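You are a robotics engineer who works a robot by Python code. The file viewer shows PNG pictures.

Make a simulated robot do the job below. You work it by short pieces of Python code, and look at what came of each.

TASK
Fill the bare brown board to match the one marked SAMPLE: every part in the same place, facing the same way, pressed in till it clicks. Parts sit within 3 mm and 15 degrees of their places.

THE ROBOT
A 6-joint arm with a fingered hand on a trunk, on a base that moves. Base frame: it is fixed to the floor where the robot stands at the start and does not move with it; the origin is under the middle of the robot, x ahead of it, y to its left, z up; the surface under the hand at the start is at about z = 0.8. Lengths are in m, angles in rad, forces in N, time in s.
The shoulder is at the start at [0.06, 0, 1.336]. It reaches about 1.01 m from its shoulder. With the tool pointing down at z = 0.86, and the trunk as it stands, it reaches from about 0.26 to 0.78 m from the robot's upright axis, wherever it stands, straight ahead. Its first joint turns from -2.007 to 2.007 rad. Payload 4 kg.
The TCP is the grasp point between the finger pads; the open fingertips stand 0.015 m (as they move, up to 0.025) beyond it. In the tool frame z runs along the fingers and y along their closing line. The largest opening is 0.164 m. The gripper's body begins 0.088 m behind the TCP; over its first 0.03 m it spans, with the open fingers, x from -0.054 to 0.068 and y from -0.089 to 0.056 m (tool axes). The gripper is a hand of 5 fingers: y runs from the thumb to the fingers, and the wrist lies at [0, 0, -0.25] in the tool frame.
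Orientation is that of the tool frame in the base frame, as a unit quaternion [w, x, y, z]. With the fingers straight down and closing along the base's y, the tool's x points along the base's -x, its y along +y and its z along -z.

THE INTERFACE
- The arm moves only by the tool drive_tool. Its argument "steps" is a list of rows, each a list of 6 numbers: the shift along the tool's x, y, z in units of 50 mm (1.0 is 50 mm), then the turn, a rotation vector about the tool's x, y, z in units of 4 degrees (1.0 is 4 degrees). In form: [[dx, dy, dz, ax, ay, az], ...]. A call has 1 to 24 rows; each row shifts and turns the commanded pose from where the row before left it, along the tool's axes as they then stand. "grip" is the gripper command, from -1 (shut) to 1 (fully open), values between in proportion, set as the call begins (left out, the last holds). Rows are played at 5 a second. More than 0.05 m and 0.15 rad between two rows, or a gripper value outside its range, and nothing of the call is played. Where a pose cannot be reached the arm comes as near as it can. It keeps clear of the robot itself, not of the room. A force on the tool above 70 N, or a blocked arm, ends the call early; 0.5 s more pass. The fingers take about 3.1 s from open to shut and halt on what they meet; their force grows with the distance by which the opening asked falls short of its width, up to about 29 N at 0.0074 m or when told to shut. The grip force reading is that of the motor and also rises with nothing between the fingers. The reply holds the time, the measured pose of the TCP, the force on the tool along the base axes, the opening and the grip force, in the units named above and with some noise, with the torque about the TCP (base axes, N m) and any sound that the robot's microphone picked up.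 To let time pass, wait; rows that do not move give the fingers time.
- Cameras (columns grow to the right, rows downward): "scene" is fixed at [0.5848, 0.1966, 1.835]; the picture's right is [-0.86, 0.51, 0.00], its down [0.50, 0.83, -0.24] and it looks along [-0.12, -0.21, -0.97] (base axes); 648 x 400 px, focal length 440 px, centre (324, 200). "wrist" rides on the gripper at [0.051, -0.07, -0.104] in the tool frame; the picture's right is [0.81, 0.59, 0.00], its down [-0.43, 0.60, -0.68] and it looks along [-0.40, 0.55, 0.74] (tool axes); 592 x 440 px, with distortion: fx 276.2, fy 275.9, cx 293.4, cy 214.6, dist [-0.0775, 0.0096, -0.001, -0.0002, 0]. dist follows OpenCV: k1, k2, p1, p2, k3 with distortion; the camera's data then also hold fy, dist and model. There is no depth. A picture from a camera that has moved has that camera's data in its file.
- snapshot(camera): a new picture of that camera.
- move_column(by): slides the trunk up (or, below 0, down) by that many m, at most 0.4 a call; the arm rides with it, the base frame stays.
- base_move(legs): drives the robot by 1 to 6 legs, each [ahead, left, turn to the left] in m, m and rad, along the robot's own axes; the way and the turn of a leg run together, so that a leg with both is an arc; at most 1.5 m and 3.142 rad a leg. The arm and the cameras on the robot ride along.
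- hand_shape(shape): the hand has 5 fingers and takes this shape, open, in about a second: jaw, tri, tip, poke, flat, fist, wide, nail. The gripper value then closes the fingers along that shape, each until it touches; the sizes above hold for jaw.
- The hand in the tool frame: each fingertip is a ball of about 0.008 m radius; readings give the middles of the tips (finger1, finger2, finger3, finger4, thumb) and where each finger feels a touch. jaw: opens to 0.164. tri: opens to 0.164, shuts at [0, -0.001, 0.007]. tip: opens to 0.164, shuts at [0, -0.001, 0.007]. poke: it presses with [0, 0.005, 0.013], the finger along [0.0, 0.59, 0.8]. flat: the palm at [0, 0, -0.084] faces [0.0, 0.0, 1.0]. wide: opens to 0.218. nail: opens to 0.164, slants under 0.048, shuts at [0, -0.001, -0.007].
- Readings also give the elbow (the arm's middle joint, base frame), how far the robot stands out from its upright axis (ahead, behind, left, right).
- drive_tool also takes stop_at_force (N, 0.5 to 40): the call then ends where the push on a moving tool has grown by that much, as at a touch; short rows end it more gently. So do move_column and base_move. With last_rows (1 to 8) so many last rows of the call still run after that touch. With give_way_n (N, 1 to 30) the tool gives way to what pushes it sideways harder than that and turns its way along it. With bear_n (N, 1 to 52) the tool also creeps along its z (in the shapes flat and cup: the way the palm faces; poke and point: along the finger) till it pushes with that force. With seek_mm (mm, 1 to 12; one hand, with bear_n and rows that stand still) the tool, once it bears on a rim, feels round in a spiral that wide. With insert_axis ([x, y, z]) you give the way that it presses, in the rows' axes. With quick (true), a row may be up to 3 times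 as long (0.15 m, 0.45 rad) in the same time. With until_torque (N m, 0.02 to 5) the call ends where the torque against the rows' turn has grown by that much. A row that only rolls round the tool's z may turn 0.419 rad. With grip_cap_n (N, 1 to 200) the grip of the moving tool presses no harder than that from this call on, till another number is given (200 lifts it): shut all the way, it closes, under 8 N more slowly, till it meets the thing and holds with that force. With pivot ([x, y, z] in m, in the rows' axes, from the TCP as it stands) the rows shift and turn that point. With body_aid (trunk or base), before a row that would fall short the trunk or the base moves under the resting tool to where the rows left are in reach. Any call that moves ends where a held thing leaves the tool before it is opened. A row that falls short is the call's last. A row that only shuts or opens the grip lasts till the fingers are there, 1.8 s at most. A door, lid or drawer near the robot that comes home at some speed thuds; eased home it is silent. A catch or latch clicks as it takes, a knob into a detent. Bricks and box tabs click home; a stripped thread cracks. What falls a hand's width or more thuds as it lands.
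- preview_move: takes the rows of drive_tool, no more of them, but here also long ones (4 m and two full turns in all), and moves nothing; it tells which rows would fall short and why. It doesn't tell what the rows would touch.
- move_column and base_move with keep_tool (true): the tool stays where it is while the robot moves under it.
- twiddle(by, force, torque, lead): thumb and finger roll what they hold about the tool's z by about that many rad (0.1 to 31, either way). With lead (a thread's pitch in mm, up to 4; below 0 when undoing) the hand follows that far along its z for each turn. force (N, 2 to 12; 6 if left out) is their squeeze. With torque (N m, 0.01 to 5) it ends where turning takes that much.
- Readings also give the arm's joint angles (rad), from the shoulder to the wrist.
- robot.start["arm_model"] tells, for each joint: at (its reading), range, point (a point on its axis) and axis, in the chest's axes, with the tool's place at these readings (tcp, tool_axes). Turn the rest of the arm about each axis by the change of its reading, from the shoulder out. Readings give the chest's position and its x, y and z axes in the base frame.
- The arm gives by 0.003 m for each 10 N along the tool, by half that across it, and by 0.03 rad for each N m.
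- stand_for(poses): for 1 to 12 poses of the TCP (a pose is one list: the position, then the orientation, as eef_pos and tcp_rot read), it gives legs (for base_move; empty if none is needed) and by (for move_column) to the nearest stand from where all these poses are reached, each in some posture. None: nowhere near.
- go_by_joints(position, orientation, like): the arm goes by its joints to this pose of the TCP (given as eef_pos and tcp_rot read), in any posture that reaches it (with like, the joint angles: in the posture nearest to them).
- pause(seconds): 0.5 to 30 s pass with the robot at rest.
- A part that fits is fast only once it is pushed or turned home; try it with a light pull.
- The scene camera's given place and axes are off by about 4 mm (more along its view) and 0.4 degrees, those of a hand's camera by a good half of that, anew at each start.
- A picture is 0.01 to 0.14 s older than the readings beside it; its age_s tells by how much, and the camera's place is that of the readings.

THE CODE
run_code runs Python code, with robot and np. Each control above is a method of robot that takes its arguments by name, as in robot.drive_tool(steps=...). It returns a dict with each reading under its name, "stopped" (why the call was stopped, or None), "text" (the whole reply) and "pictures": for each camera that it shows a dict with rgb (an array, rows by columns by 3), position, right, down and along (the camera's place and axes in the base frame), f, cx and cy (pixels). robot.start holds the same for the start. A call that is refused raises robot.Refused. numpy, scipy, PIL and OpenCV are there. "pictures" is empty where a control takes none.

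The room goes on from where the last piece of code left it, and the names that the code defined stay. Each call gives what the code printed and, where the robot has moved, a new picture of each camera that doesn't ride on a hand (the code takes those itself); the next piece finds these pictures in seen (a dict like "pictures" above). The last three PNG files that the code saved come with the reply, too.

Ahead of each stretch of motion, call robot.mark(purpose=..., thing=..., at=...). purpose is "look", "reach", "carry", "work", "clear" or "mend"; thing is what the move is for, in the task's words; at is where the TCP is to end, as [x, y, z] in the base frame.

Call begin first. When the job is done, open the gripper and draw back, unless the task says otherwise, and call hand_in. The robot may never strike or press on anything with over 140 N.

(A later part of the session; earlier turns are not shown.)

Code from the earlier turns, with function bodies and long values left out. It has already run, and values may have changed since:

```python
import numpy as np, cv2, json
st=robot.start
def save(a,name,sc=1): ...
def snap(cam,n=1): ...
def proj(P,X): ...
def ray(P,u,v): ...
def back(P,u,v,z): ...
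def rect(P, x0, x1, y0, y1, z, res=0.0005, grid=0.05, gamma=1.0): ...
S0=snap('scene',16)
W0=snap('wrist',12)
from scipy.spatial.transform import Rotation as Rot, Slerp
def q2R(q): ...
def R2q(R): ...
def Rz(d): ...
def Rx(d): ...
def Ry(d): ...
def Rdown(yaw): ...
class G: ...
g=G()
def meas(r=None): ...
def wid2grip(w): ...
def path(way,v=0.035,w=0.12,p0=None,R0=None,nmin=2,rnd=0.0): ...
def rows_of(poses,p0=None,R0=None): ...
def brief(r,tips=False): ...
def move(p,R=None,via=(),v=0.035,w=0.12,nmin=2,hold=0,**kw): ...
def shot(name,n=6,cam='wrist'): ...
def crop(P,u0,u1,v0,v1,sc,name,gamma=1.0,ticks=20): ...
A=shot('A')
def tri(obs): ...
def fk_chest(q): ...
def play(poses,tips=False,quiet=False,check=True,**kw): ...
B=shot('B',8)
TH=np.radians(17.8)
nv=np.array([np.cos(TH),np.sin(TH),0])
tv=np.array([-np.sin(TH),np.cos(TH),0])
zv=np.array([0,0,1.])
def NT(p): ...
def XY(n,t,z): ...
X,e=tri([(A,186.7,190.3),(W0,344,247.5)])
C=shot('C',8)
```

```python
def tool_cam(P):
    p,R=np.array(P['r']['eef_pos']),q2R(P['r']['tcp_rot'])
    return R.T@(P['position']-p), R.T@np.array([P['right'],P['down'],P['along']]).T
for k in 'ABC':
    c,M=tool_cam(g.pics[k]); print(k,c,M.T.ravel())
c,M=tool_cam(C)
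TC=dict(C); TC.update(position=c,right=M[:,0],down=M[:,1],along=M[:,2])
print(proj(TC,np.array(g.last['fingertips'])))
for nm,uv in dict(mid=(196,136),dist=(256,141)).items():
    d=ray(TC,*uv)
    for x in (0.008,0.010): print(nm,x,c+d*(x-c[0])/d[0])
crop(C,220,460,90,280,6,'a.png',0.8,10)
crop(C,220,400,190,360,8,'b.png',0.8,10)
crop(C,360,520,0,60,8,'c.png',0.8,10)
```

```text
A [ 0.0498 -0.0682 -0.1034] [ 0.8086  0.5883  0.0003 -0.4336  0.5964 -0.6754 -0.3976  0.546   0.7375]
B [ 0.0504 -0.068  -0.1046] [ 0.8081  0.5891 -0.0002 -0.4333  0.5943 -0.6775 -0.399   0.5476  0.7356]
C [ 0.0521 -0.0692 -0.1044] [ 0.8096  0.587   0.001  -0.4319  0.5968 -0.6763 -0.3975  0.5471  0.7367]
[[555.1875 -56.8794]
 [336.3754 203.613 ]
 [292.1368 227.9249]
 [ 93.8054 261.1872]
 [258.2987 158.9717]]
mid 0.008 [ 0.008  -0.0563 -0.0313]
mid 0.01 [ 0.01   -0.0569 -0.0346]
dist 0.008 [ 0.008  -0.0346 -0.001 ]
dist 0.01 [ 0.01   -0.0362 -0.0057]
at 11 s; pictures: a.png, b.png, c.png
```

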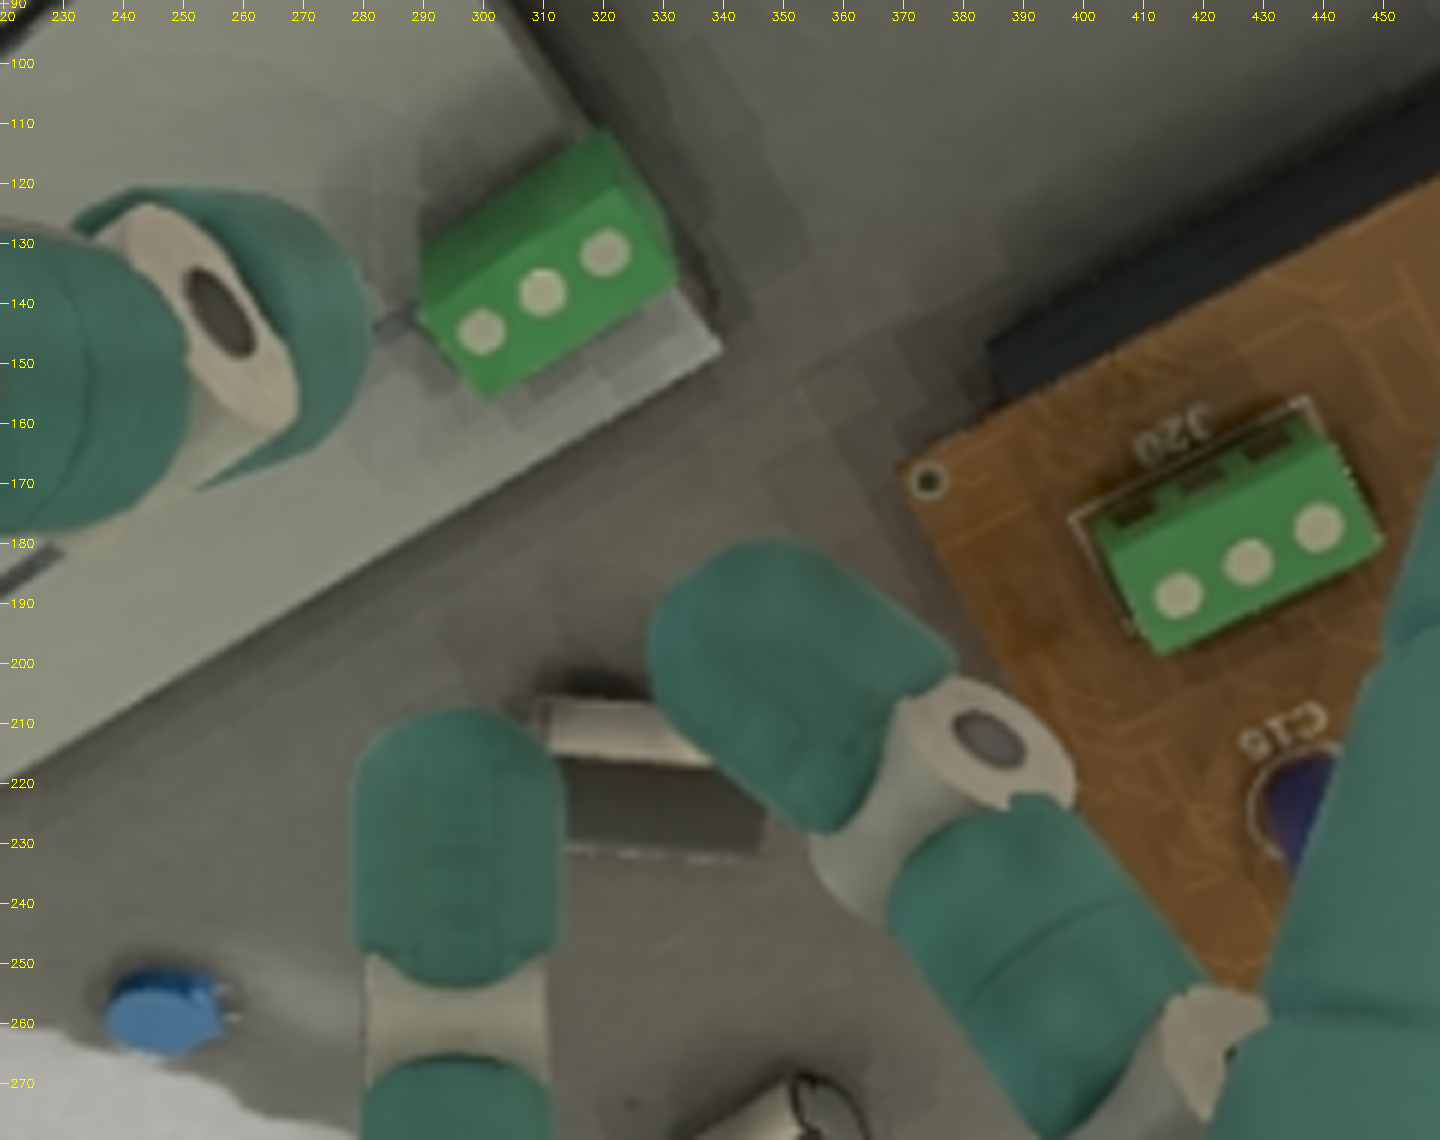

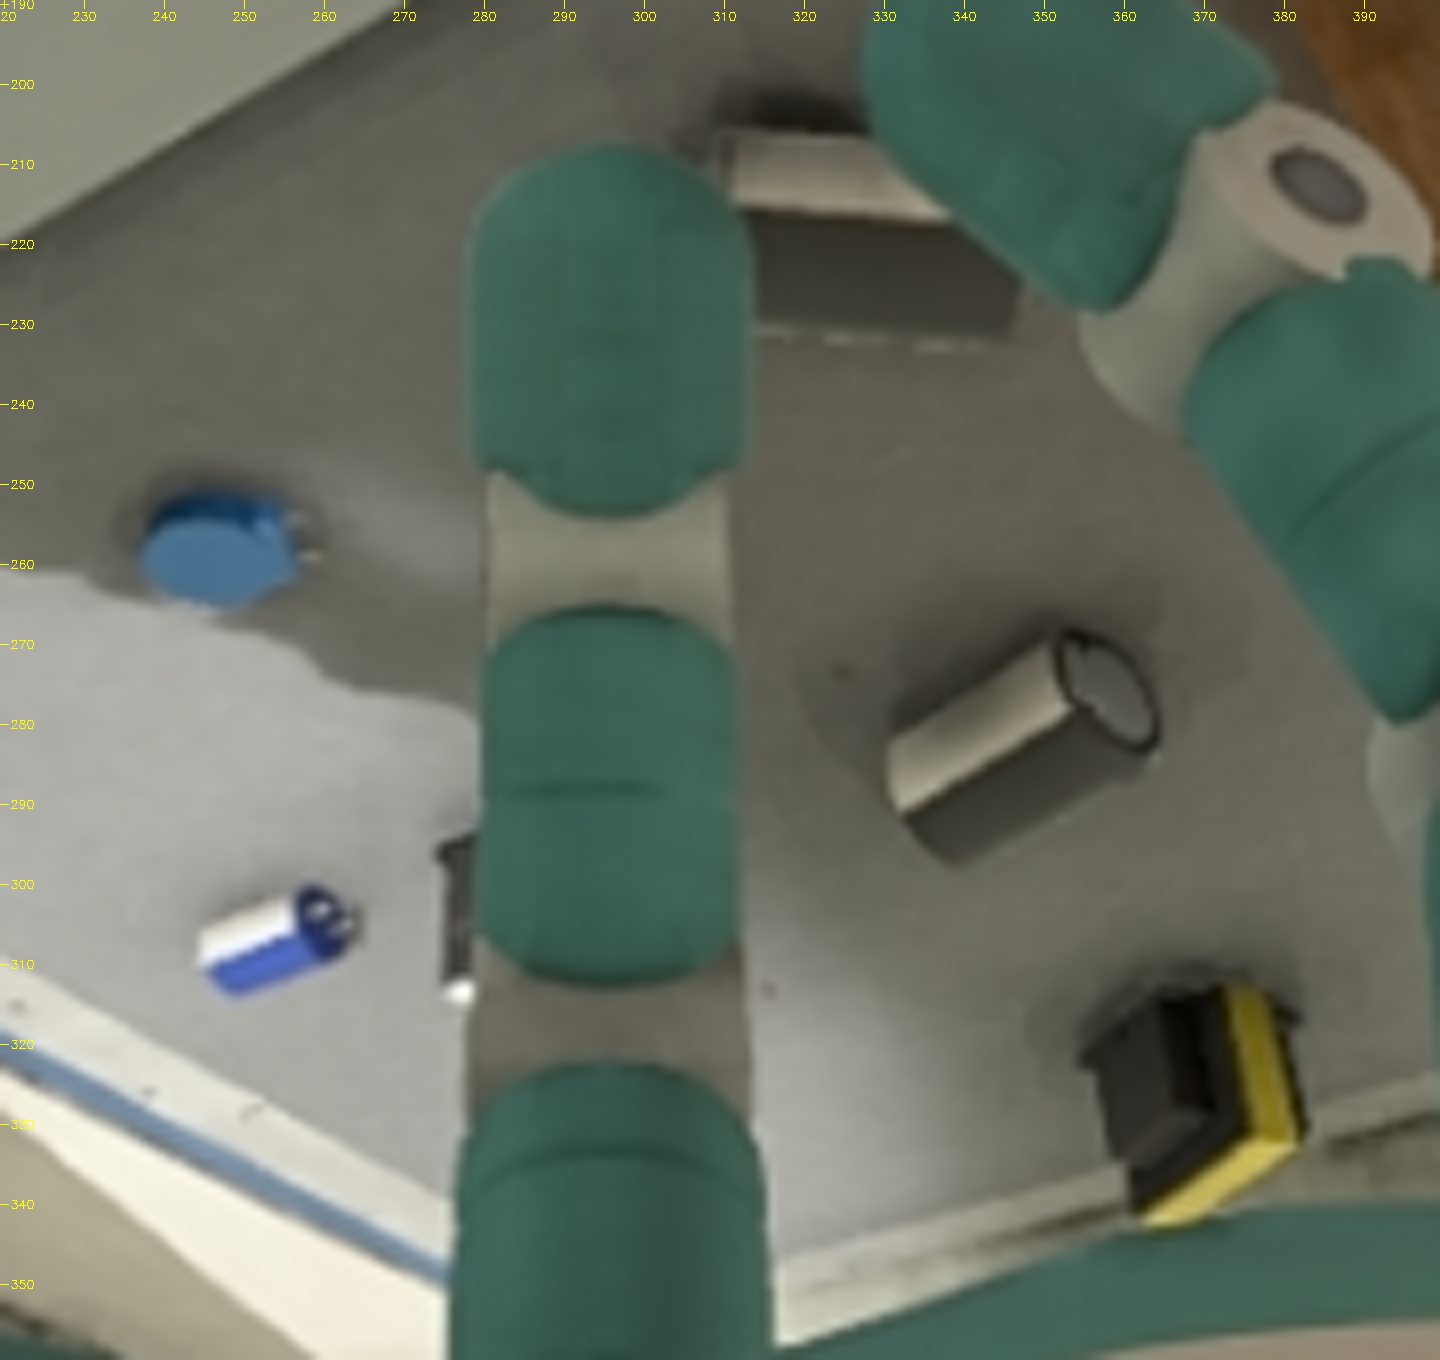

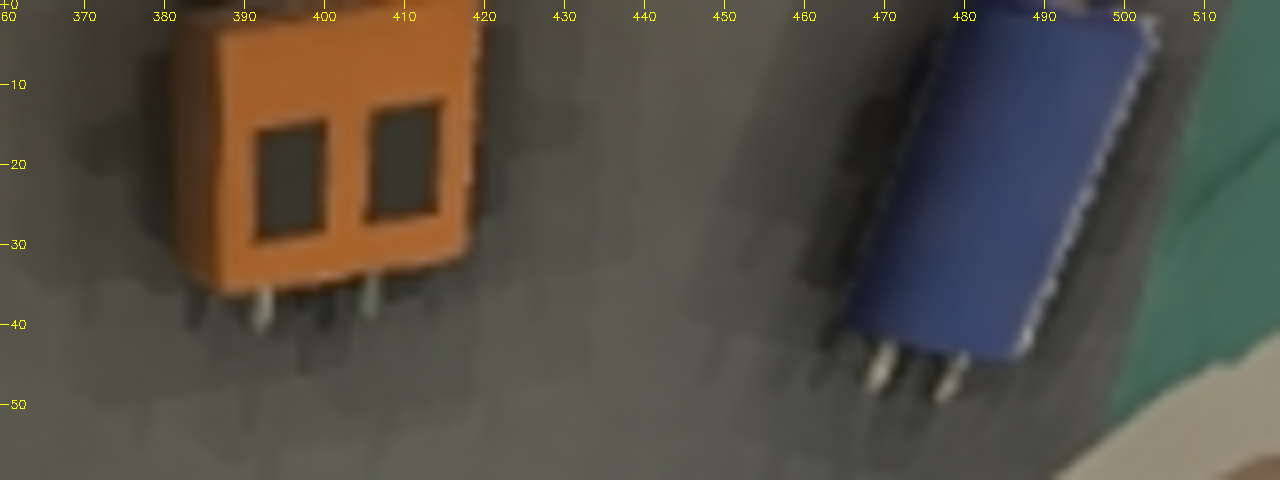

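```python
from scipy.optimize import least_squares
def blob(P,u,v,rad=3,dark=True):
    a=P['avg'].sum(2)
    for it in range(3):
        ui,vi=int(round(u)),int(round(v)); R=int(rad+2)
        yy,xx=np.mgrid[vi-R:vi+R+1,ui-R:ui+R+1]; s=a[vi-R:vi+R+1,ui-R:ui+R+1]
        m=(xx-u)**2+(yy-v)**2<=rad**2
        s=-s if dark else s
        w=np.clip(s-(s[m].min()+s[m].max())/2,0,None)*m
        u,v=(w*xx).sum()/w.sum(),(w*yy).sum()/w.sum()
    return u,v
pts={}
def add(n,**o): pts.setdefault(n,{}).update(o)
add('sh1',A=blob(A,190,219.7,1.8),C=blob(C,374.2,169.7,2.5))
add('sh2',A=blob(A,320,278.3,1.5),B=blob(B,461.5,102.3,2.5))
for i,(a,b,c) in enumerate([((194.7,243.2),(161.7,129.5),(416,188.5)),((200.2,245.5),(172.7,129.3),(427.4,183)),((205.8,247.8),(184.2,129.3),(439.2,177.3))]):
    add('sj%d'%i,A=blob(A,*a,2.8,False),B=blob(B,*b,5,False),C=blob(C,*c,5,False))
for i,(a,c) in enumerate([((181,187.8),(299.5,144.7)),((186.9,190.5),(309.8,138.2)),((192.8,193.5),(320.2,131.4))]):
    add('lj%d'%i,A=blob(A,*a,3,False),C=blob(C,*c,5,False))
add('t8a',A=(216.5,312),B=(273.5,251.5));add('t8b',A=(239.5,319.3),B=(327,251.5));add('t8o',A=(222,290.3),B=(274,213));add('t8p',A=(244.3,298),B=(324.7,213))
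add('cr1',A=(293.5,247.5),B=(364.5,58.3));add('cr2',A=(281,239.5),B=(327.8,51.5))
add('pc',C=(339.5,147.3),S0=(305.3,233.7),W0=(335.5,249.5))
add('s2',A=(262,84),S0=(352.5,180),W0=(410.4,193.6));add('s3',A=(237,124),S0=(338.5,194.5),W0=(386,212.3));add('s4',A=(215,158),W0=(364.4,228),C=(274,52))
add('s1',A=(293.5,36),S0=(366.3,165.5))
add('r3',W0=(275,138),C=(24,185.5));add('r4',W0=(256.3,163.8),C=(79,221.5))
for n,(a,s) in dict(h1=((360,98),(390,180)),h2=((372,108.3),(395,184)),c1=((361,60),(389,168)),c2=((253.5,191.5),(344,219)),c3=((391,265.5),(422,285.5)),t1=((366,184.5),(397.5,219.5)),t2=((389.3,201.3),(410.5,230.5)),t3=((369.5,217),(402,240.5)),t4=((346.3,202),(389,229))).items(): add(n,A=a,S0=s)
add('spot',W0=(223.6,220.4),S0=(220.4,200));add('smp',A=(189,217),S0=(302,243),W0=(335,260),C=(368.7,167.5));add('smp2',A=(322,278),S0=(377.5,309.5),B=(466,98))
add('pc1',W0=(335.5,59),S0=(302,104));add('pc2',W0=(232.5,195),S0=(234.5,173))
def corr(P,x):
    Q=dict(P); M=np.array([P['right'],P['down'],P['along']]).T
    Q['position']=P['position']+M@x[:3]; M2=M@Rot.from_rotvec(x[3:6]).as_matrix()
    Q['right'],Q['down'],Q['along']=M2.T; return Q
def BA(pts,show=True):
    names=list(pts); X0=np.array([tri([(g.pics[k],*uv) for k,uv in pts[n].items()])[0] for n in names])
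    def res(x):
        cams={k:corr(g.pics[k],x[6:12] if 'dist' not in g.pics[k] else x[:6]) for k in set(k for n in names for k in pts[n])}
        X=x[12:].reshape(-1,3); r=[]
        for n,Xi in zip(names,X):
            for k,uv in pts[n].items(): r+=list((proj(cams[k],Xi)-uv)/(0.4 if k!='S0' else 0.6))
        return np.r_[r,x[:3]/0.0025,x[3:6]/0.004,x[6:9]/0.005,x[9:12]/0.007]
    s=least_squares(res,np.r_[np.zeros(12),X0.ravel()],loss='soft_l1',x_scale=0.001)
    cov=np.linalg.inv(s.jac.T@s.jac)
    print('wrist',s.x[:6],'sd',np.sqrt(np.diag(cov))[:6],'\nscene',s.x[6:12],'rms',np.sqrt(np.mean(s.fun**2)))
    X=dict(zip(names,s.x[12:].reshape(-1,3)))
    if show:
        for n in names: print(n,X[n],NT(X[n]),{k:np.round(proj(corr(g.pics[k],s.x[6:12] if 'dist' not in g.pics[k] else s.x[:6]),X[n])-uv,1).tolist() for k,uv in pts[n].items()})
    return s.x[:6],s.x[6:12],X
g.cw,g.cs,XX=BA(pts)
for i in range(4): print(robot.snapshot(camera='wrist')['pictures']['wrist']['position'])
```

```text
wrist [ 0.0073  0.0008  0.0055 -0.0048 -0.0184 -0.0109] sd [0.0011 0.0025 0.0029 0.002  0.003  0.0022] 
scene [ 0.0035  0.0003 -0.0117 -0.0013  0.0048  0.0064] rms 0.9337234008125269
sh1 [0.5497 0.0504 0.8168] [ 0.5388 -0.12    0.8168] {'A': [0.0, -0.0], 'C': [-0.0, 0.0]}
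sh2 [0.4802 0.2657 0.8146] [0.5384 0.1062 0.8146] {'A': [-0.2, -0.1], 'B': [0.1, -0.0]}
sj0 [0.5519 0.071  0.8443] [ 0.5472 -0.1011  0.8443] {'A': [0.1, 1.0], 'B': [0.2, -0.2], 'C': [-0.3, 0.2]}
sj1 [0.5497 0.0782 0.8441] [ 0.5473 -0.0936  0.8441] {'A': [0.2, 0.8], 'B': [0.3, -0.3], 'C': [-0.3, 0.4]}
sj2 [0.5479 0.0855 0.8434] [ 0.5478 -0.086   0.8434] {'A': [-0.1, 0.7], 'B': [0.3, -0.3], 'C': [-0.2, 0.2]}
lj0 [0.5126 0.0069 0.8216] [ 0.4901 -0.1501  0.8216] {'A': [-0.6, 0.1], 'C': [0.1, -0.2]}
lj1 [0.5101 0.0143 0.8212] [ 0.4901 -0.1423  0.8212] {'A': [-0.1, 0.0], 'C': [0.0, -0.1]}
lj2 [0.5081 0.0217 0.8208] [ 0.4904 -0.1347  0.8208] {'A': [-0.4, 0.0], 'C': [0.1, -0.1]}
t8a [0.5959 0.1622 0.8879] [ 0.617  -0.0277  0.8879] {'A': [-0.1, 0.1], 'B': [0.0, -0.1]}
t8b [0.5841 0.1974 0.8877] [0.6165 0.0094 0.8877] {'A': [-0.4, 0.2], 'B': [0.1, -0.1]}
t8o [0.5901 0.1587 0.8553] [ 0.6104 -0.0293  0.8553] {'A': [-0.2, 0.1], 'B': [0.1, -0.1]}
t8p [0.5792 0.196  0.8536] [0.6114 0.0096 0.8536] {'A': [-0.2, 0.1], 'B': [0.1, -0.1]}
cr1 [0.4794 0.1895 0.8019] [0.5144 0.0338 0.8019] {'A': [-0.2, -0.0], 'B': [0.1, -0.0]}
cr2 [0.4835 0.1638 0.8022] [0.5104 0.0082 0.8022] {'A': [-0.0, -0.0], 'B': [0.0, -0.0]}
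pc [0.531  0.0305 0.8061] [ 0.5149 -0.1333  0.8061] {'C': [-0.0, 0.1], 'S0': [-1.0, 0.3], 'W0': [1.8, -0.2]}
s2 [ 0.3611 -0.023   0.8057] [ 0.3368 -0.1323  0.8057] {'A': [-0.2, 0.2], 'S0': [-0.0, 0.3], 'W0': [0.7, -0.7]}
s3 [ 0.4099 -0.0072  0.8036] [ 0.3881 -0.1321  0.8036] {'A': [-0.5, 0.2], 'S0': [0.5, 1.2], 'W0': [0.9, -1.6]}
s4 [0.4595 0.0078 0.804 ] [ 0.4399 -0.133   0.804 ] {'A': [-0.4, 0.1], 'W0': [0.5, -0.6], 'C': [0.1, -0.0]}
s1 [ 0.3124 -0.0382  0.8066] [ 0.2858 -0.1319  0.8066] {'A': [0.1, 0.0], 'S0': [-0.5, -0.1]}
r3 [ 0.4793 -0.2291  0.8102] [ 0.3863 -0.3647  0.8102] {'W0': [0.2, -0.1], 'C': [0.0, 0.1]}
r4 [ 0.5278 -0.2131  0.8111] [ 0.4374 -0.3642  0.8111] {'W0': [0.1, -0.1], 'C': [0.0, 0.0]}
h1 [0.2903 0.03   0.8374] [ 0.2856 -0.0602  0.8374] {'A': [-0.0, -0.0], 'S0': [0.2, -0.0]}
h2 [0.2858 0.0444 0.8373] [ 0.2857 -0.0451  0.8373] {'A': [-0.0, -0.0], 'S0': [0.1, -0.0]}
c1 [0.2753 0.0035 0.8363] [ 0.2632 -0.0808  0.8363] {'A': [-0.0, -0.0], 'S0': [0.3, -0.0]}
c2 [0.4345 0.054  0.8372] [ 0.4302 -0.0814  0.8372] {'A': [-0.1, -0.0], 'S0': [0.4, 0.1]}
c3 [0.3638 0.2751 0.8336] [0.4305 0.1507 0.8336] {'A': [-0.1, -0.0], 'S0': [0.4, -0.1]}
t1 [0.3284 0.119  0.8351] [0.3491 0.0129 0.8351] {'A': [0.0, 0.0], 'S0': [-0.1, 0.0]}
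t2 [0.317  0.1565 0.835 ] [0.3497 0.0521 0.835 ] {'A': [0.0, -0.0], 'S0': [-0.1, 0.0]}
t3 [0.3467 0.1659 0.8351] [0.3808 0.0519 0.8351] {'A': [-0.0, -0.0], 'S0': [0.0, -0.0]}
t4 [0.3579 0.1277 0.8363] [0.3798 0.0122 0.8363] {'A': [0.0, 0.0], 'S0': [-0.0, 0.0]}
spot [ 0.6646 -0.1511  0.798 ] [ 0.5866 -0.3471  0.798 ] {'W0': [0.2, -0.0], 'S0': [-0.6, -0.1]}
smp [0.5473 0.047  0.8156] [ 0.5355 -0.1225  0.8156] {'A': [0.4, -0.1], 'S0': [-0.3, -0.2], 'W0': [-0.2, 0.3], 'C': [-0.1, 0.0]}
smp2 [0.4766 0.2662 0.815 ] [0.5351 0.1077 0.815 ] {'A': [-0.2, -0.4], 'S0': [-0.0, -0.9], 'B': [0.2, 0.1]}
pc1 [ 0.361  -0.2649  0.8017] [ 0.2628 -0.3625  0.8017] {'W0': [-0.1, 0.0], 'S0': [0.6, -0.1]}
pc2 [ 0.601  -0.1896  0.8083] [ 0.5142 -0.3643  0.8083] {'W0': [0.1, -0.0], 'S0': [-0.2, -0.0]}
[0.4235 0.0278 0.9862]
[0.4235 0.0278 0.9862]
[0.4235 0.0278 0.9862]
[0.4235 0.0278 0.9862]
at 11 s; pictures: none, as the robot has not moved
```

```python
W0['r']=dict(eef_pos=st['eef_pos'],tcp_rot=st['tcp_rot'],**{k:st[k] for k in('joint angles','chest position','chest axes','robot x, y, heading')})
Ms=np.mean([tool_cam(g.pics[k])[1] for k in ('W0','A','B','C')],0); U,_,Vt=np.linalg.svd(Ms); MC=U@Vt; print(MC.T)
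C0=np.array([0.051,-0.070,-0.104])
for k in ('W0','A','B','C'):
    P=g.pics[k]; rr=P['r']; Rt=np.array([P['right'],P['down'],P['along']]).T@MC.T
    pf,Rf,_=fk_chest(rr['joint angles']); ca=np.array(rr['chest axes']).T
    print(k,'cam-derived tcp - eef',(P['position']-Rt@C0-rr['eef_pos'])*1e3,'fk-eef',(ca@pf+rr['chest position']-rr['eef_pos'])*1e3,rr['chest position'],rr['robot x, y, heading'],np.degrees(Rot.from_matrix(Rt@q2R(rr['tcp_rot']).T).as_rotvec()))
def BA2(pts,mode,sp=0.0005,sr=0.001,show=False):
    names=list(pts); views=sorted(set(k for n in names for k in pts[n] if 'dist' in g.pics[k]))
    base={}
    for k in views:
        P=dict(g.pics[k])
        if mode=='eef': P['position']=np.array(P['r']['eef_pos'])+np.array([P['right'],P['down'],P['along']]).T@MC.T@C0
        base[k]=P
    X0=np.array([tri([(g.pics[k],*uv) for k,uv in pts[n].items()])[0] for n in names]); nv_=len(views)
    def res(x):
        cams={k:corr(corr(base[k],x[:6]),x[12+6*i:18+6*i]) for i,k in enumerate(views)}; cams['S0']=corr(S0,x[6:12])
        X=x[12+6*nv_:].reshape(-1,3); r=[]
        for n,Xi in zip(names,X):
            for k,uv in pts[n].items(): r+=list((proj(cams[k],Xi)-uv)/(0.4 if k!='S0' else 0.6))
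        return np.r_[r,x[:3]/0.0025,x[3:6]/0.004,x[6:9]/0.005,x[9:12]/0.007,(x[12:12+6*nv_].reshape(-1,6)/[sp,sp,sp,sr,sr,sr]).ravel()]
    s=least_squares(res,np.r_[np.zeros(12+6*nv_),X0.ravel()],loss='soft_l1',x_scale=0.001)
    X=dict(zip(names,s.x[12+6*nv_:].reshape(-1,3)))
    print(mode,sp,'cost',s.cost,'wrist',s.x[:6],'scene',s.x[6:12]); print(s.x[12:12+6*nv_].reshape(-1,6))
    print({n:X[n] for n in ('lj1','s2','s4','r4','h1','c3','cr1','spot')})
    return s,X
for mode in('cam','eef'):
    for sp,sr in((0.0002,0.0005),(0.0015,0.003)): BA2(pts,mode,sp,sr)
print(tri([(g.pics[k],*uv) for k,uv in pts['lj1'].items()]))
```

```text
[[ 0.8087  0.5883  0.0007]
 [-0.4328  0.5958 -0.6766]
 [-0.3984  0.5468  0.7364]]
W0 cam-derived tcp - eef [2.3011 0.0974 1.3995] fk-eef [ 0.0604 -0.3954  1.749 ] [0.0011, -0.0001, 1.3349] [0.0034, -0.0038, 0.002] [ 0.007  -0.0643 -0.0278]
A cam-derived tcp - eef [ 1.0356  1.6849 -0.7458] fk-eef [-0.2154  2.0613  0.1296] [0.0013, 0.0022, 1.3343] [0.0034, -0.0038, 0.002] [-0.063   0.0689 -0.0047]
B cam-derived tcp - eef [1.7593 1.305  0.6447] fk-eef [-1.5928  1.4966  0.5164] [0.001, 0.0019, 1.3354] [0.0033, -0.0038, 0.002] [ 0.0665 -0.0548 -0.0562]
C cam-derived tcp - eef [0.4031 1.4269 0.3256] fk-eef [1.0543 0.6252 0.7479] [0.0031, 0.0018, 1.335] [0.0034, -0.0038, 0.002] [-0.009   0.0288  0.0883]
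cam 0.0002 cost 27.088245023847254 wrist [ 0.0021  0.0014  0.0041 -0.0049 -0.005  -0.0046] scene [ 0.0029 -0.0007 -0.0032  0.0007  0.0053  0.0041]
[[-0.0006  0.0004 -0.     -0.0006 -0.0013 -0.0001]
 [ 0.0005 -0.0003  0.      0.0002  0.0003  0.0001]
 [-0.0001  0.0001  0.0001 -0.0001 -0.0001 -0.    ]
 [ 0.0001 -0.0001 -0.      0.0003  0.0003 -0.    ]]
{'lj1': array([0.5074, 0.0122, 0.8261]), 's2': array([ 0.3608, -0.025 ,  0.8123]), 's4': array([0.4577, 0.0059, 0.8094]), 'r4': array([ 0.5267, -0.2128,  0.8116]), 'h1': array([0.2919, 0.0273, 0.8428]), 'c3': array([0.3636, 0.2697, 0.8404]), 'cr1': array([0.4788, 0.1873, 0.8055]), 'spot': array([ 0.6612, -0.1515,  0.7998])}
cam 0.0015 cost 14.640185838244319 wrist [-0.      0.0015  0.0026 -0.0023  0.     -0.0016] scene [ 0.0024 -0.0014 -0.0016  0.0019  0.0063  0.0033]
[[-0.0003  0.0009 -0.0007 -0.0008 -0.0011  0.0004]
 [ 0.0007 -0.0004  0.0002  0.0002  0.0006 -0.0008]
 [-0.0008  0.0003  0.0006 -0.0005 -0.0004 -0.0007]
 [ 0.0003 -0.0003  0.0006 -0.0001  0.0009  0.0002]]
{'lj1': array([0.5057, 0.0107, 0.8277]), 's2': array([ 0.3598, -0.0264,  0.8142]), 's4': array([0.4563, 0.0045, 0.811 ]), 'r4': array([ 0.5255, -0.2136,  0.8115]), 'h1': array([0.2912, 0.0259, 0.8447]), 'c3': array([0.3626, 0.2677, 0.8429]), 'cr1': array([0.4776, 0.186 , 0.8069]), 'spot': array([ 0.6592, -0.1525,  0.7995])}
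eef 0.0002 cost 15.95199250744091 wrist [-0.0001  0.0026  0.0032 -0.0026 -0.0037 -0.002 ] scene [ 0.0021 -0.0018 -0.0005  0.0027  0.0058  0.0046]
[[-0.0001  0.0001 -0.     -0.0001 -0.0003  0.    ]
 [ 0.0001 -0.     -0.      0.0001  0.0002  0.    ]
 [-0.0001  0.      0.     -0.     -0.0001 -0.0001]
 [ 0.     -0.     -0.      0.0001  0.0001 -0.    ]]
{'lj1': array([0.5058, 0.0091, 0.828 ]), 's2': array([ 0.36  , -0.0278,  0.8141]), 's4': array([0.4565, 0.003 , 0.8111]), 'r4': array([ 0.5249, -0.2148,  0.8125]), 'h1': array([0.2913, 0.0246, 0.8447]), 'c3': array([0.363 , 0.266 , 0.8426]), 'cr1': array([0.4776, 0.1837, 0.8074]), 'spot': array([ 0.6588, -0.154 ,  0.8004])}
eef 0.0015 cost 13.917293768418256 wrist [-0.0006  0.0018  0.0022 -0.002  -0.0004 -0.0014] scene [ 0.0021 -0.0022 -0.0005  0.0033  0.0067  0.0033]
[[ 0.0001  0.0004 -0.0002 -0.0002 -0.0004  0.0008]
 [ 0.0005  0.0001  0.0001 -0.      0.0005 -0.0009]
 [-0.0008  0.      0.0004 -0.0002 -0.0004 -0.0005]
 [-0.0001 -0.      0.0003 -0.0005  0.0001 -0.0001]]
{'lj1': array([0.5045, 0.0088, 0.828 ]), 's2': array([ 0.3587, -0.0283,  0.8145]), 's4': array([0.4552, 0.0026, 0.8112]), 'r4': array([ 0.524, -0.215,  0.812]), 'h1': array([0.2901, 0.0241, 0.845 ]), 'c3': array([0.3615, 0.2657, 0.8433]), 'cr1': array([0.4763, 0.1839, 0.8073]), 'spot': array([ 0.6576, -0.154 ,  0.7999])}
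(array([0.5083, 0.0112, 0.8187]), [array([ 1.1, -0.2]), array([-0.6,  1.9])])
at 11 s; pictures: none, as the robot has not moved
```

```python
g.cw=np.array([-0.0003,0.002,0.0027,-0.0023,-0.002,-0.0017]); g.cs=np.array([0.0021,-0.002,-0.0005,0.003,0.0062,0.004])
def nomcam(P):
    Q=dict(P); Rt=np.array([P['right'],P['down'],P['along']]).T@MC.T
    U,_,Vt=np.linalg.svd(Rt); Rt=U@Vt
    Q['position']=np.array(P['r']['eef_pos'])+Rt@C0; Q['Rt']=Rt; Q['pt']=np.array(P['r']['eef_pos']); return Q
def cam(P):
    if isinstance(P,str): P=g.pics[P]
    return corr(nomcam(P),g.cw) if 'dist' in P else corr(P,g.cs)
def tcam(P):
    if isinstance(P,str): P=g.pics[P]
    Q=dict(P); Q.update(position=C0,right=MC[:,0],down=MC[:,1],along=MC[:,2]); return corr(Q,g.cw)
def RN(a): return Rdown(np.degrees(TH)-90+a)   # a=0: tool y along +n
robot.mark(purpose='reach',thing='green terminal',at=list(XY(0.487,-0.146,0.83)))
r=move(XY(0.487,-0.146,0.848),RN(0),grip=wid2grip(0.028),hold=1,tips=True)
D=shot('D',8); crop(D,200,480,80,300,5,'a.png',0.8,10)
```

```text
t 12.3 p [0.5081 0.0093 0.8493] err mm [-0.2 -0.6  1.3] deg [0.14 0.19 0.02] F [-0.4, 0.6, -0.2] w 0.0285 gf 0.0 stop None
    joints allow a turn about the tool's z of: [3.316, -2.618]
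    tips [[0.1115, -0.036, -0.0094], [0.0131, 0.0186, 0.0064], [-0.0132, 0.0165, 0.0069], [-0.1107, -0.0357, -0.0096], [0.0001, -0.0219, 0.0055]] q [-0.019, 1.023, 0.0, 1.901, 0.012, 0.222, -0.304]
at 12 s; pictures: scene, a.png
```

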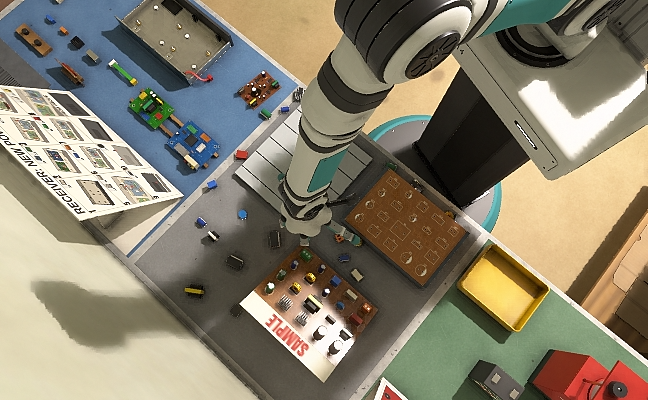

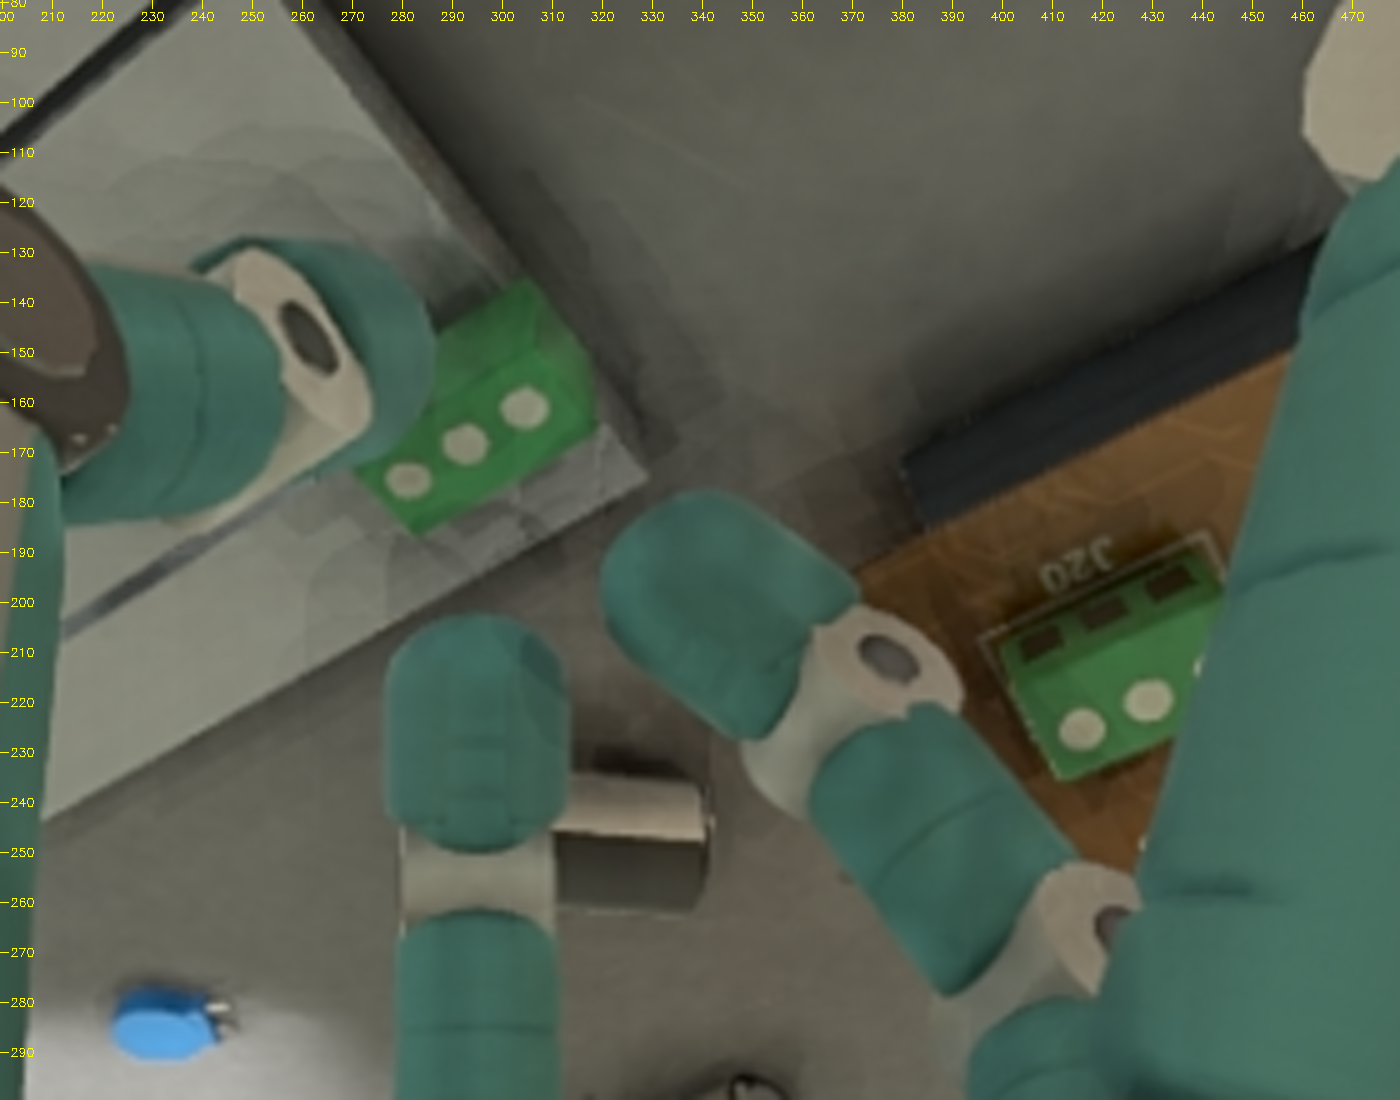

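```python
for i,uv in enumerate([(281.2,175.5),(292.7,168.2),(304.6,161.2)]): add('lj%d'%i,D=blob(D,*uv,5.5,False))
add('sj0',D=blob(D,416,225.3,5.5,False));add('sj1',D=blob(D,429.2,219.5,5.5,False));add('pc',D=(329.3,174.5))
s,X=BA2(pts,'eef',0.0004,0.001); g.cw,g.cs=s.x[:6],s.x[6:12]
for n in ('lj0','lj1','lj2','pc','s1','s2','s3','s4','r3','r4','h1','c1','c2','c3'): print(n,NT(X[n]))
cD=cam(D)
zt=X['lj1'][2]
for uv in [(270.3,173.3),(283,186.7),(319.5,164.2),(307.3,150.7)]: print(NT(back(cD,*uv,zt-0.0003)))
for z in(0.810,0.812,0.814): print(NT(back(cD,305,135,z)))
```

```text
eef 0.0004 cost 16.722155659175854 wrist [-0.0011  0.0027  0.0025 -0.0029 -0.0016 -0.0017] scene [ 0.0019 -0.0021  0.0002  0.0033  0.0057  0.0039]
[[-0.0001  0.0001 -0.     -0.0001 -0.0005  0.0001]
 [ 0.0002  0.     -0.      0.      0.0003 -0.0001]
 [-0.0002  0.0003  0.0002 -0.0004 -0.0001 -0.0002]
 [ 0.     -0.0003 -0.0001  0.0002  0.      0.    ]
 [ 0.0001 -0.      0.      0.      0.0002  0.    ]]
{'lj1': array([0.5052, 0.0084, 0.8295]), 's2': array([ 0.36  , -0.0285,  0.8155]), 's4': array([0.4561, 0.0023, 0.8124]), 'r4': array([ 0.5247, -0.2151,  0.8132]), 'h1': array([0.2915, 0.0238, 0.8458]), 'c3': array([0.3628, 0.2649, 0.8439]), 'cr1': array([0.4774, 0.1831, 0.8084]), 'spot': array([ 0.6584, -0.1543,  0.8011])}
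lj0 [ 0.4836 -0.154   0.8299]
lj1 [ 0.4836 -0.1464  0.8295]
lj2 [ 0.484 -0.139  0.829]
pc [ 0.5095 -0.1376  0.812 ]
s1 [ 0.2849 -0.1369  0.8155]
s2 [ 0.334  -0.1372  0.8155]
s3 [ 0.384  -0.1369  0.8139]
s4 [ 0.435  -0.1373  0.8124]
r3 [ 0.3836 -0.3657  0.812 ]
r4 [ 0.4339 -0.3652  0.8132]
h1 [ 0.2849 -0.0665  0.8458]
c1 [ 0.2628 -0.0869  0.8447]
c2 [ 0.4267 -0.0872  0.8448]
c3 [0.4265 0.1413 0.8439]
[ 0.4797 -0.1585  0.8292]
[ 0.4908 -0.1584  0.8292]
[ 0.4903 -0.134   0.8292]
[ 0.48   -0.1347  0.8292]
[ 0.4804 -0.1357  0.81  ]
[ 0.4795 -0.1351  0.812 ]
[ 0.4787 -0.1346  0.814 ]
at 12 s; pictures: none, as the robot has not moved
```

```python
def upd_err():
    p,R=meas(); g.e=p-g.p
upd_err()
def goto(p,R=None,via=(),upd=True,**kw):
    r=move(np.array(p)-g.e,R,via=[(np.array(a)-g.e,b) for a,b in via],**kw)
    if upd and not r['stopped'] and 'out of reach' not in r['text'] and np.linalg.norm(r['wrist_force'])<2.5: upd_err()
    return r
def here(): return g.p+g.e
r=goto(XY(0.4867,-0.1464,0.8305),RN(0),v=0.012,stop_at_force=5)
robot.mark(purpose='reach',thing='green terminal',at=list(here()))
r=move(g.p,nmin=1,grip=-1,grip_cap_n=15,tips=True)
E=shot('E',4); crop(E,200,400,100,280,6,'a.png',0.8,10)
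```

```text
t 13.5 p [0.5079 0.0101 0.8293] err mm [-0.5  0.1  0.1] deg [0.14 0.19 0.02] F [-1.2, -0.1, 0.8] w 0.0285 gf 0.0 stop None
    joints allow a turn about the tool's z of: [3.316, -2.618]
t 15.2 p [0.5079 0.0101 0.8295] err mm [-0.5  0.1  0.3] deg [0.14 0.19 0.02] F [-0.4, -0.3, -0.4] w 0.0108 gf 15.4 stop None
    mean force: [0.14, 0.12, 0.28]
    touch: [-, [0.0062, 0.0054, 0.0062], [-0.0058, 0.005, 0.007], -, [0.0002, -0.0076, 0.0061]]
    joints allow a turn about the tool's z of: [3.316, -2.618]
    tips [[0.0997, -0.033, -0.0008], [0.0075, 0.0109, 0.0061], [-0.0071, 0.0102, 0.0067], [-0.0999, -0.0331, -0.0005], [0.0, -0.0132, 0.0065]] q [-0.019, 1.072, 0.0, 1.869, 0.016, 0.202, -0.307]
at 15 s; pictures: scene, a.png
```

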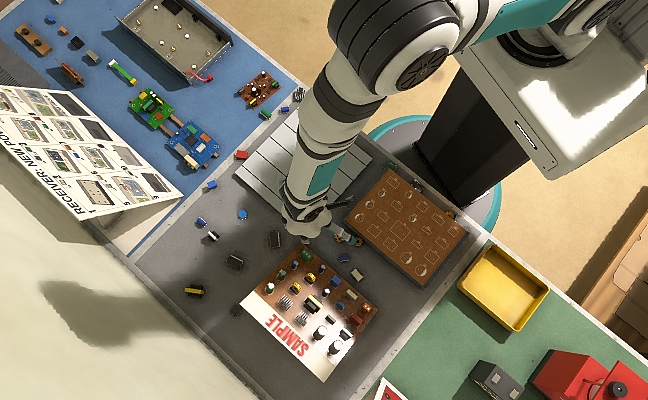

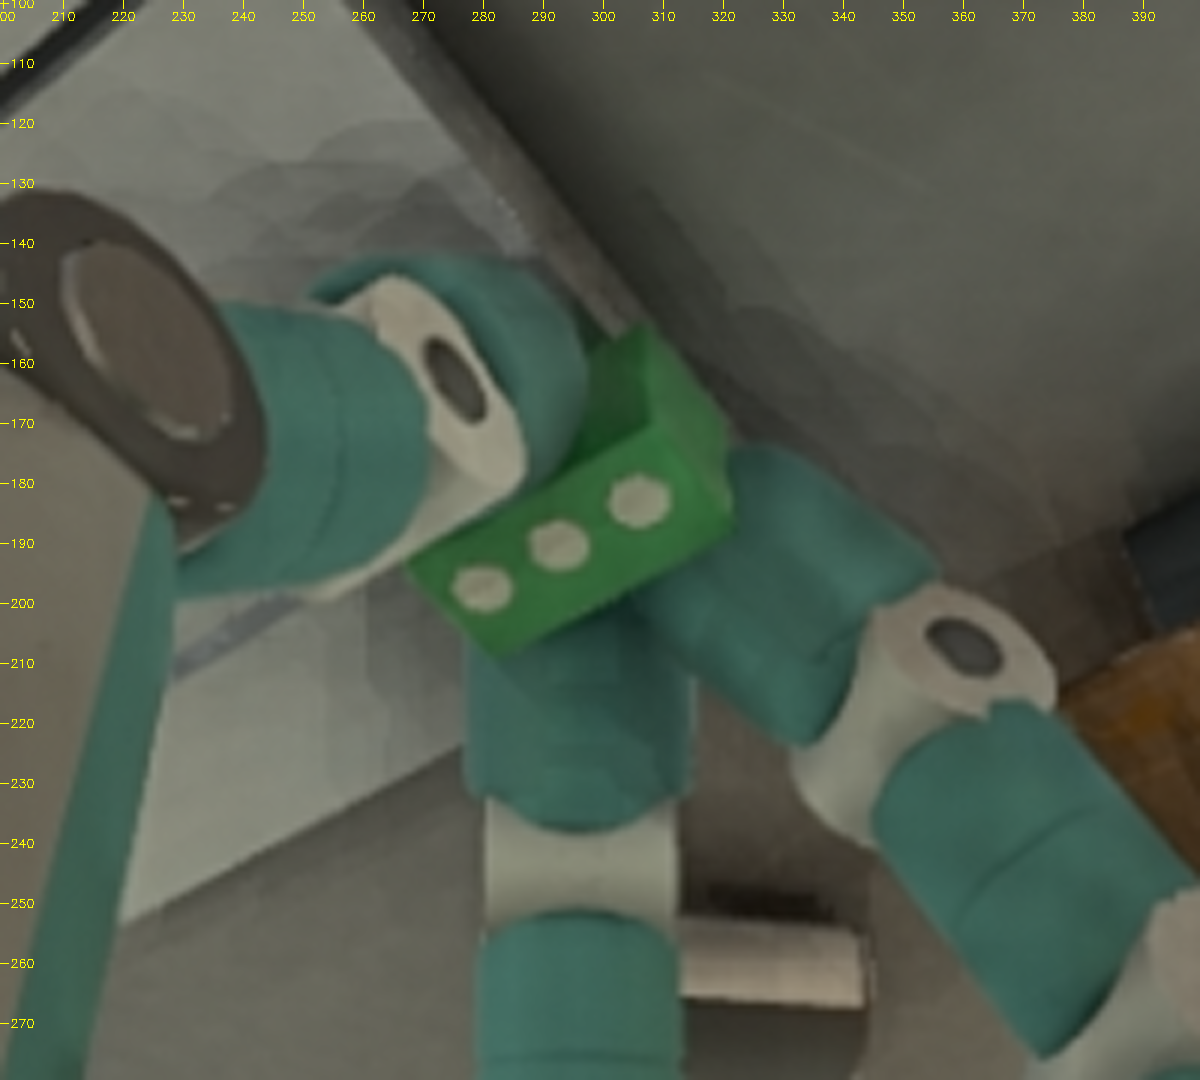

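```python
robot.mark(purpose='carry',thing='green terminal',at=list(XY(0.2849,-0.059,0.864)))
r=goto(here()+[0,0,0.065],v=0.025,tips=True)
def base(legs,**kw):
    p0=np.array(g.last['eef_pos']); b0=np.array(g.last['robot x, y, heading'])
    r=robot.base_move(legs=legs,**kw); g.last=r
    p,R=meas(r); b1=np.array(r['robot x, y, heading'])
    dR=Rz(np.degrees(b1[2]-b0[2]))
    if not kw.get('keep_tool'):
        g.R=dR@g.R; g.e=dR@g.e; g.p=p-g.e
    brief(r); print('   base',b1); return r
r=base([[-0.12,0,0]])
def turn_path(p,a0,a1,n=None,Rf=RN):
    k=max(1,int(np.ceil(abs(a1-a0)/60))); p0=here()
    return [(p0+(np.array(p)-p0)*i/k,Rf(a0+(a1-a0)*i/k)) for i in range(1,k+1)]
way=turn_path(XY(0.283,-0.059,0.895),0,-180)
ps=path([(a-g.e,b) for a,b in way],v=0.06,w=0.27); print(len(ps))
r=play(ps,quick=True,tips=True); upd_err()
F=shot('F',8); crop(F,130,470,0,370,4.2,'a.png',0.8,10)
```

```text
t 16.6 p [0.5093 0.0094 0.8953] err mm [ 0.9 -0.6  1.1] deg [0.14 0.19 0.02] F [-0.5, 0.2, 0.1] w 0.0109 gf 15.3 stop None
    touch: [-, [0.0064, 0.0043, 0.0053], [-0.0061, 0.0056, 0.0066], -, [0.0001, -0.0078, 0.0052]]
    joints allow a turn about the tool's z of: [3.316, -2.618]
    tips [[0.0913, -0.0297, 0.0052], [0.0067, 0.0096, 0.0057], [-0.007, 0.0106, 0.0054], [-0.0912, -0.0302, 0.0049], [0.0, -0.0132, 0.0065]] q [-0.017, 0.897, 0.0, 1.969, 0.01, 0.276, -0.304]
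t 17.7 p [0.3804 0.01   0.8977] err mm [ 0.9 -0.6  1.1] deg [ 0.09 -0.07  0.25] F [-1.1, 0.0, 0.8] w 0.0108 gf 14.8 stop None
    touch: [-, [0.007, 0.0054, 0.0065], [-0.0072, 0.0057, 0.0075], -, [0.0, -0.0077, 0.0059]]
   base [-0.123  -0.0005 -0.002 ]
14
t 21.2 p [0.2914 0.0298 0.8933] err mm [ 4.8 -1.1 -0.6] deg [0.2  0.28 0.34] F [-0.6, 0.4, -0.7] w 0.0111 gf 15.2 stop None
    touch: [-, [0.007, 0.0048, 0.0065], [-0.0074, 0.0054, 0.0063], -, [-0.0002, -0.0083, 0.006]]
    joints allow a turn about the tool's z of: [0.175, -5.934]
    tips [[0.0894, -0.0303, 0.0047], [0.0067, 0.0096, 0.0057], [-0.0063, 0.0111, 0.0065], [-0.09, -0.0307, 0.0052], [0.0, -0.0132, 0.0065]] q [-0.079, 0.833, 0.0, 2.239, 0.061, 0.073, 2.841]
at 21 s; pictures: scene, a.png
```

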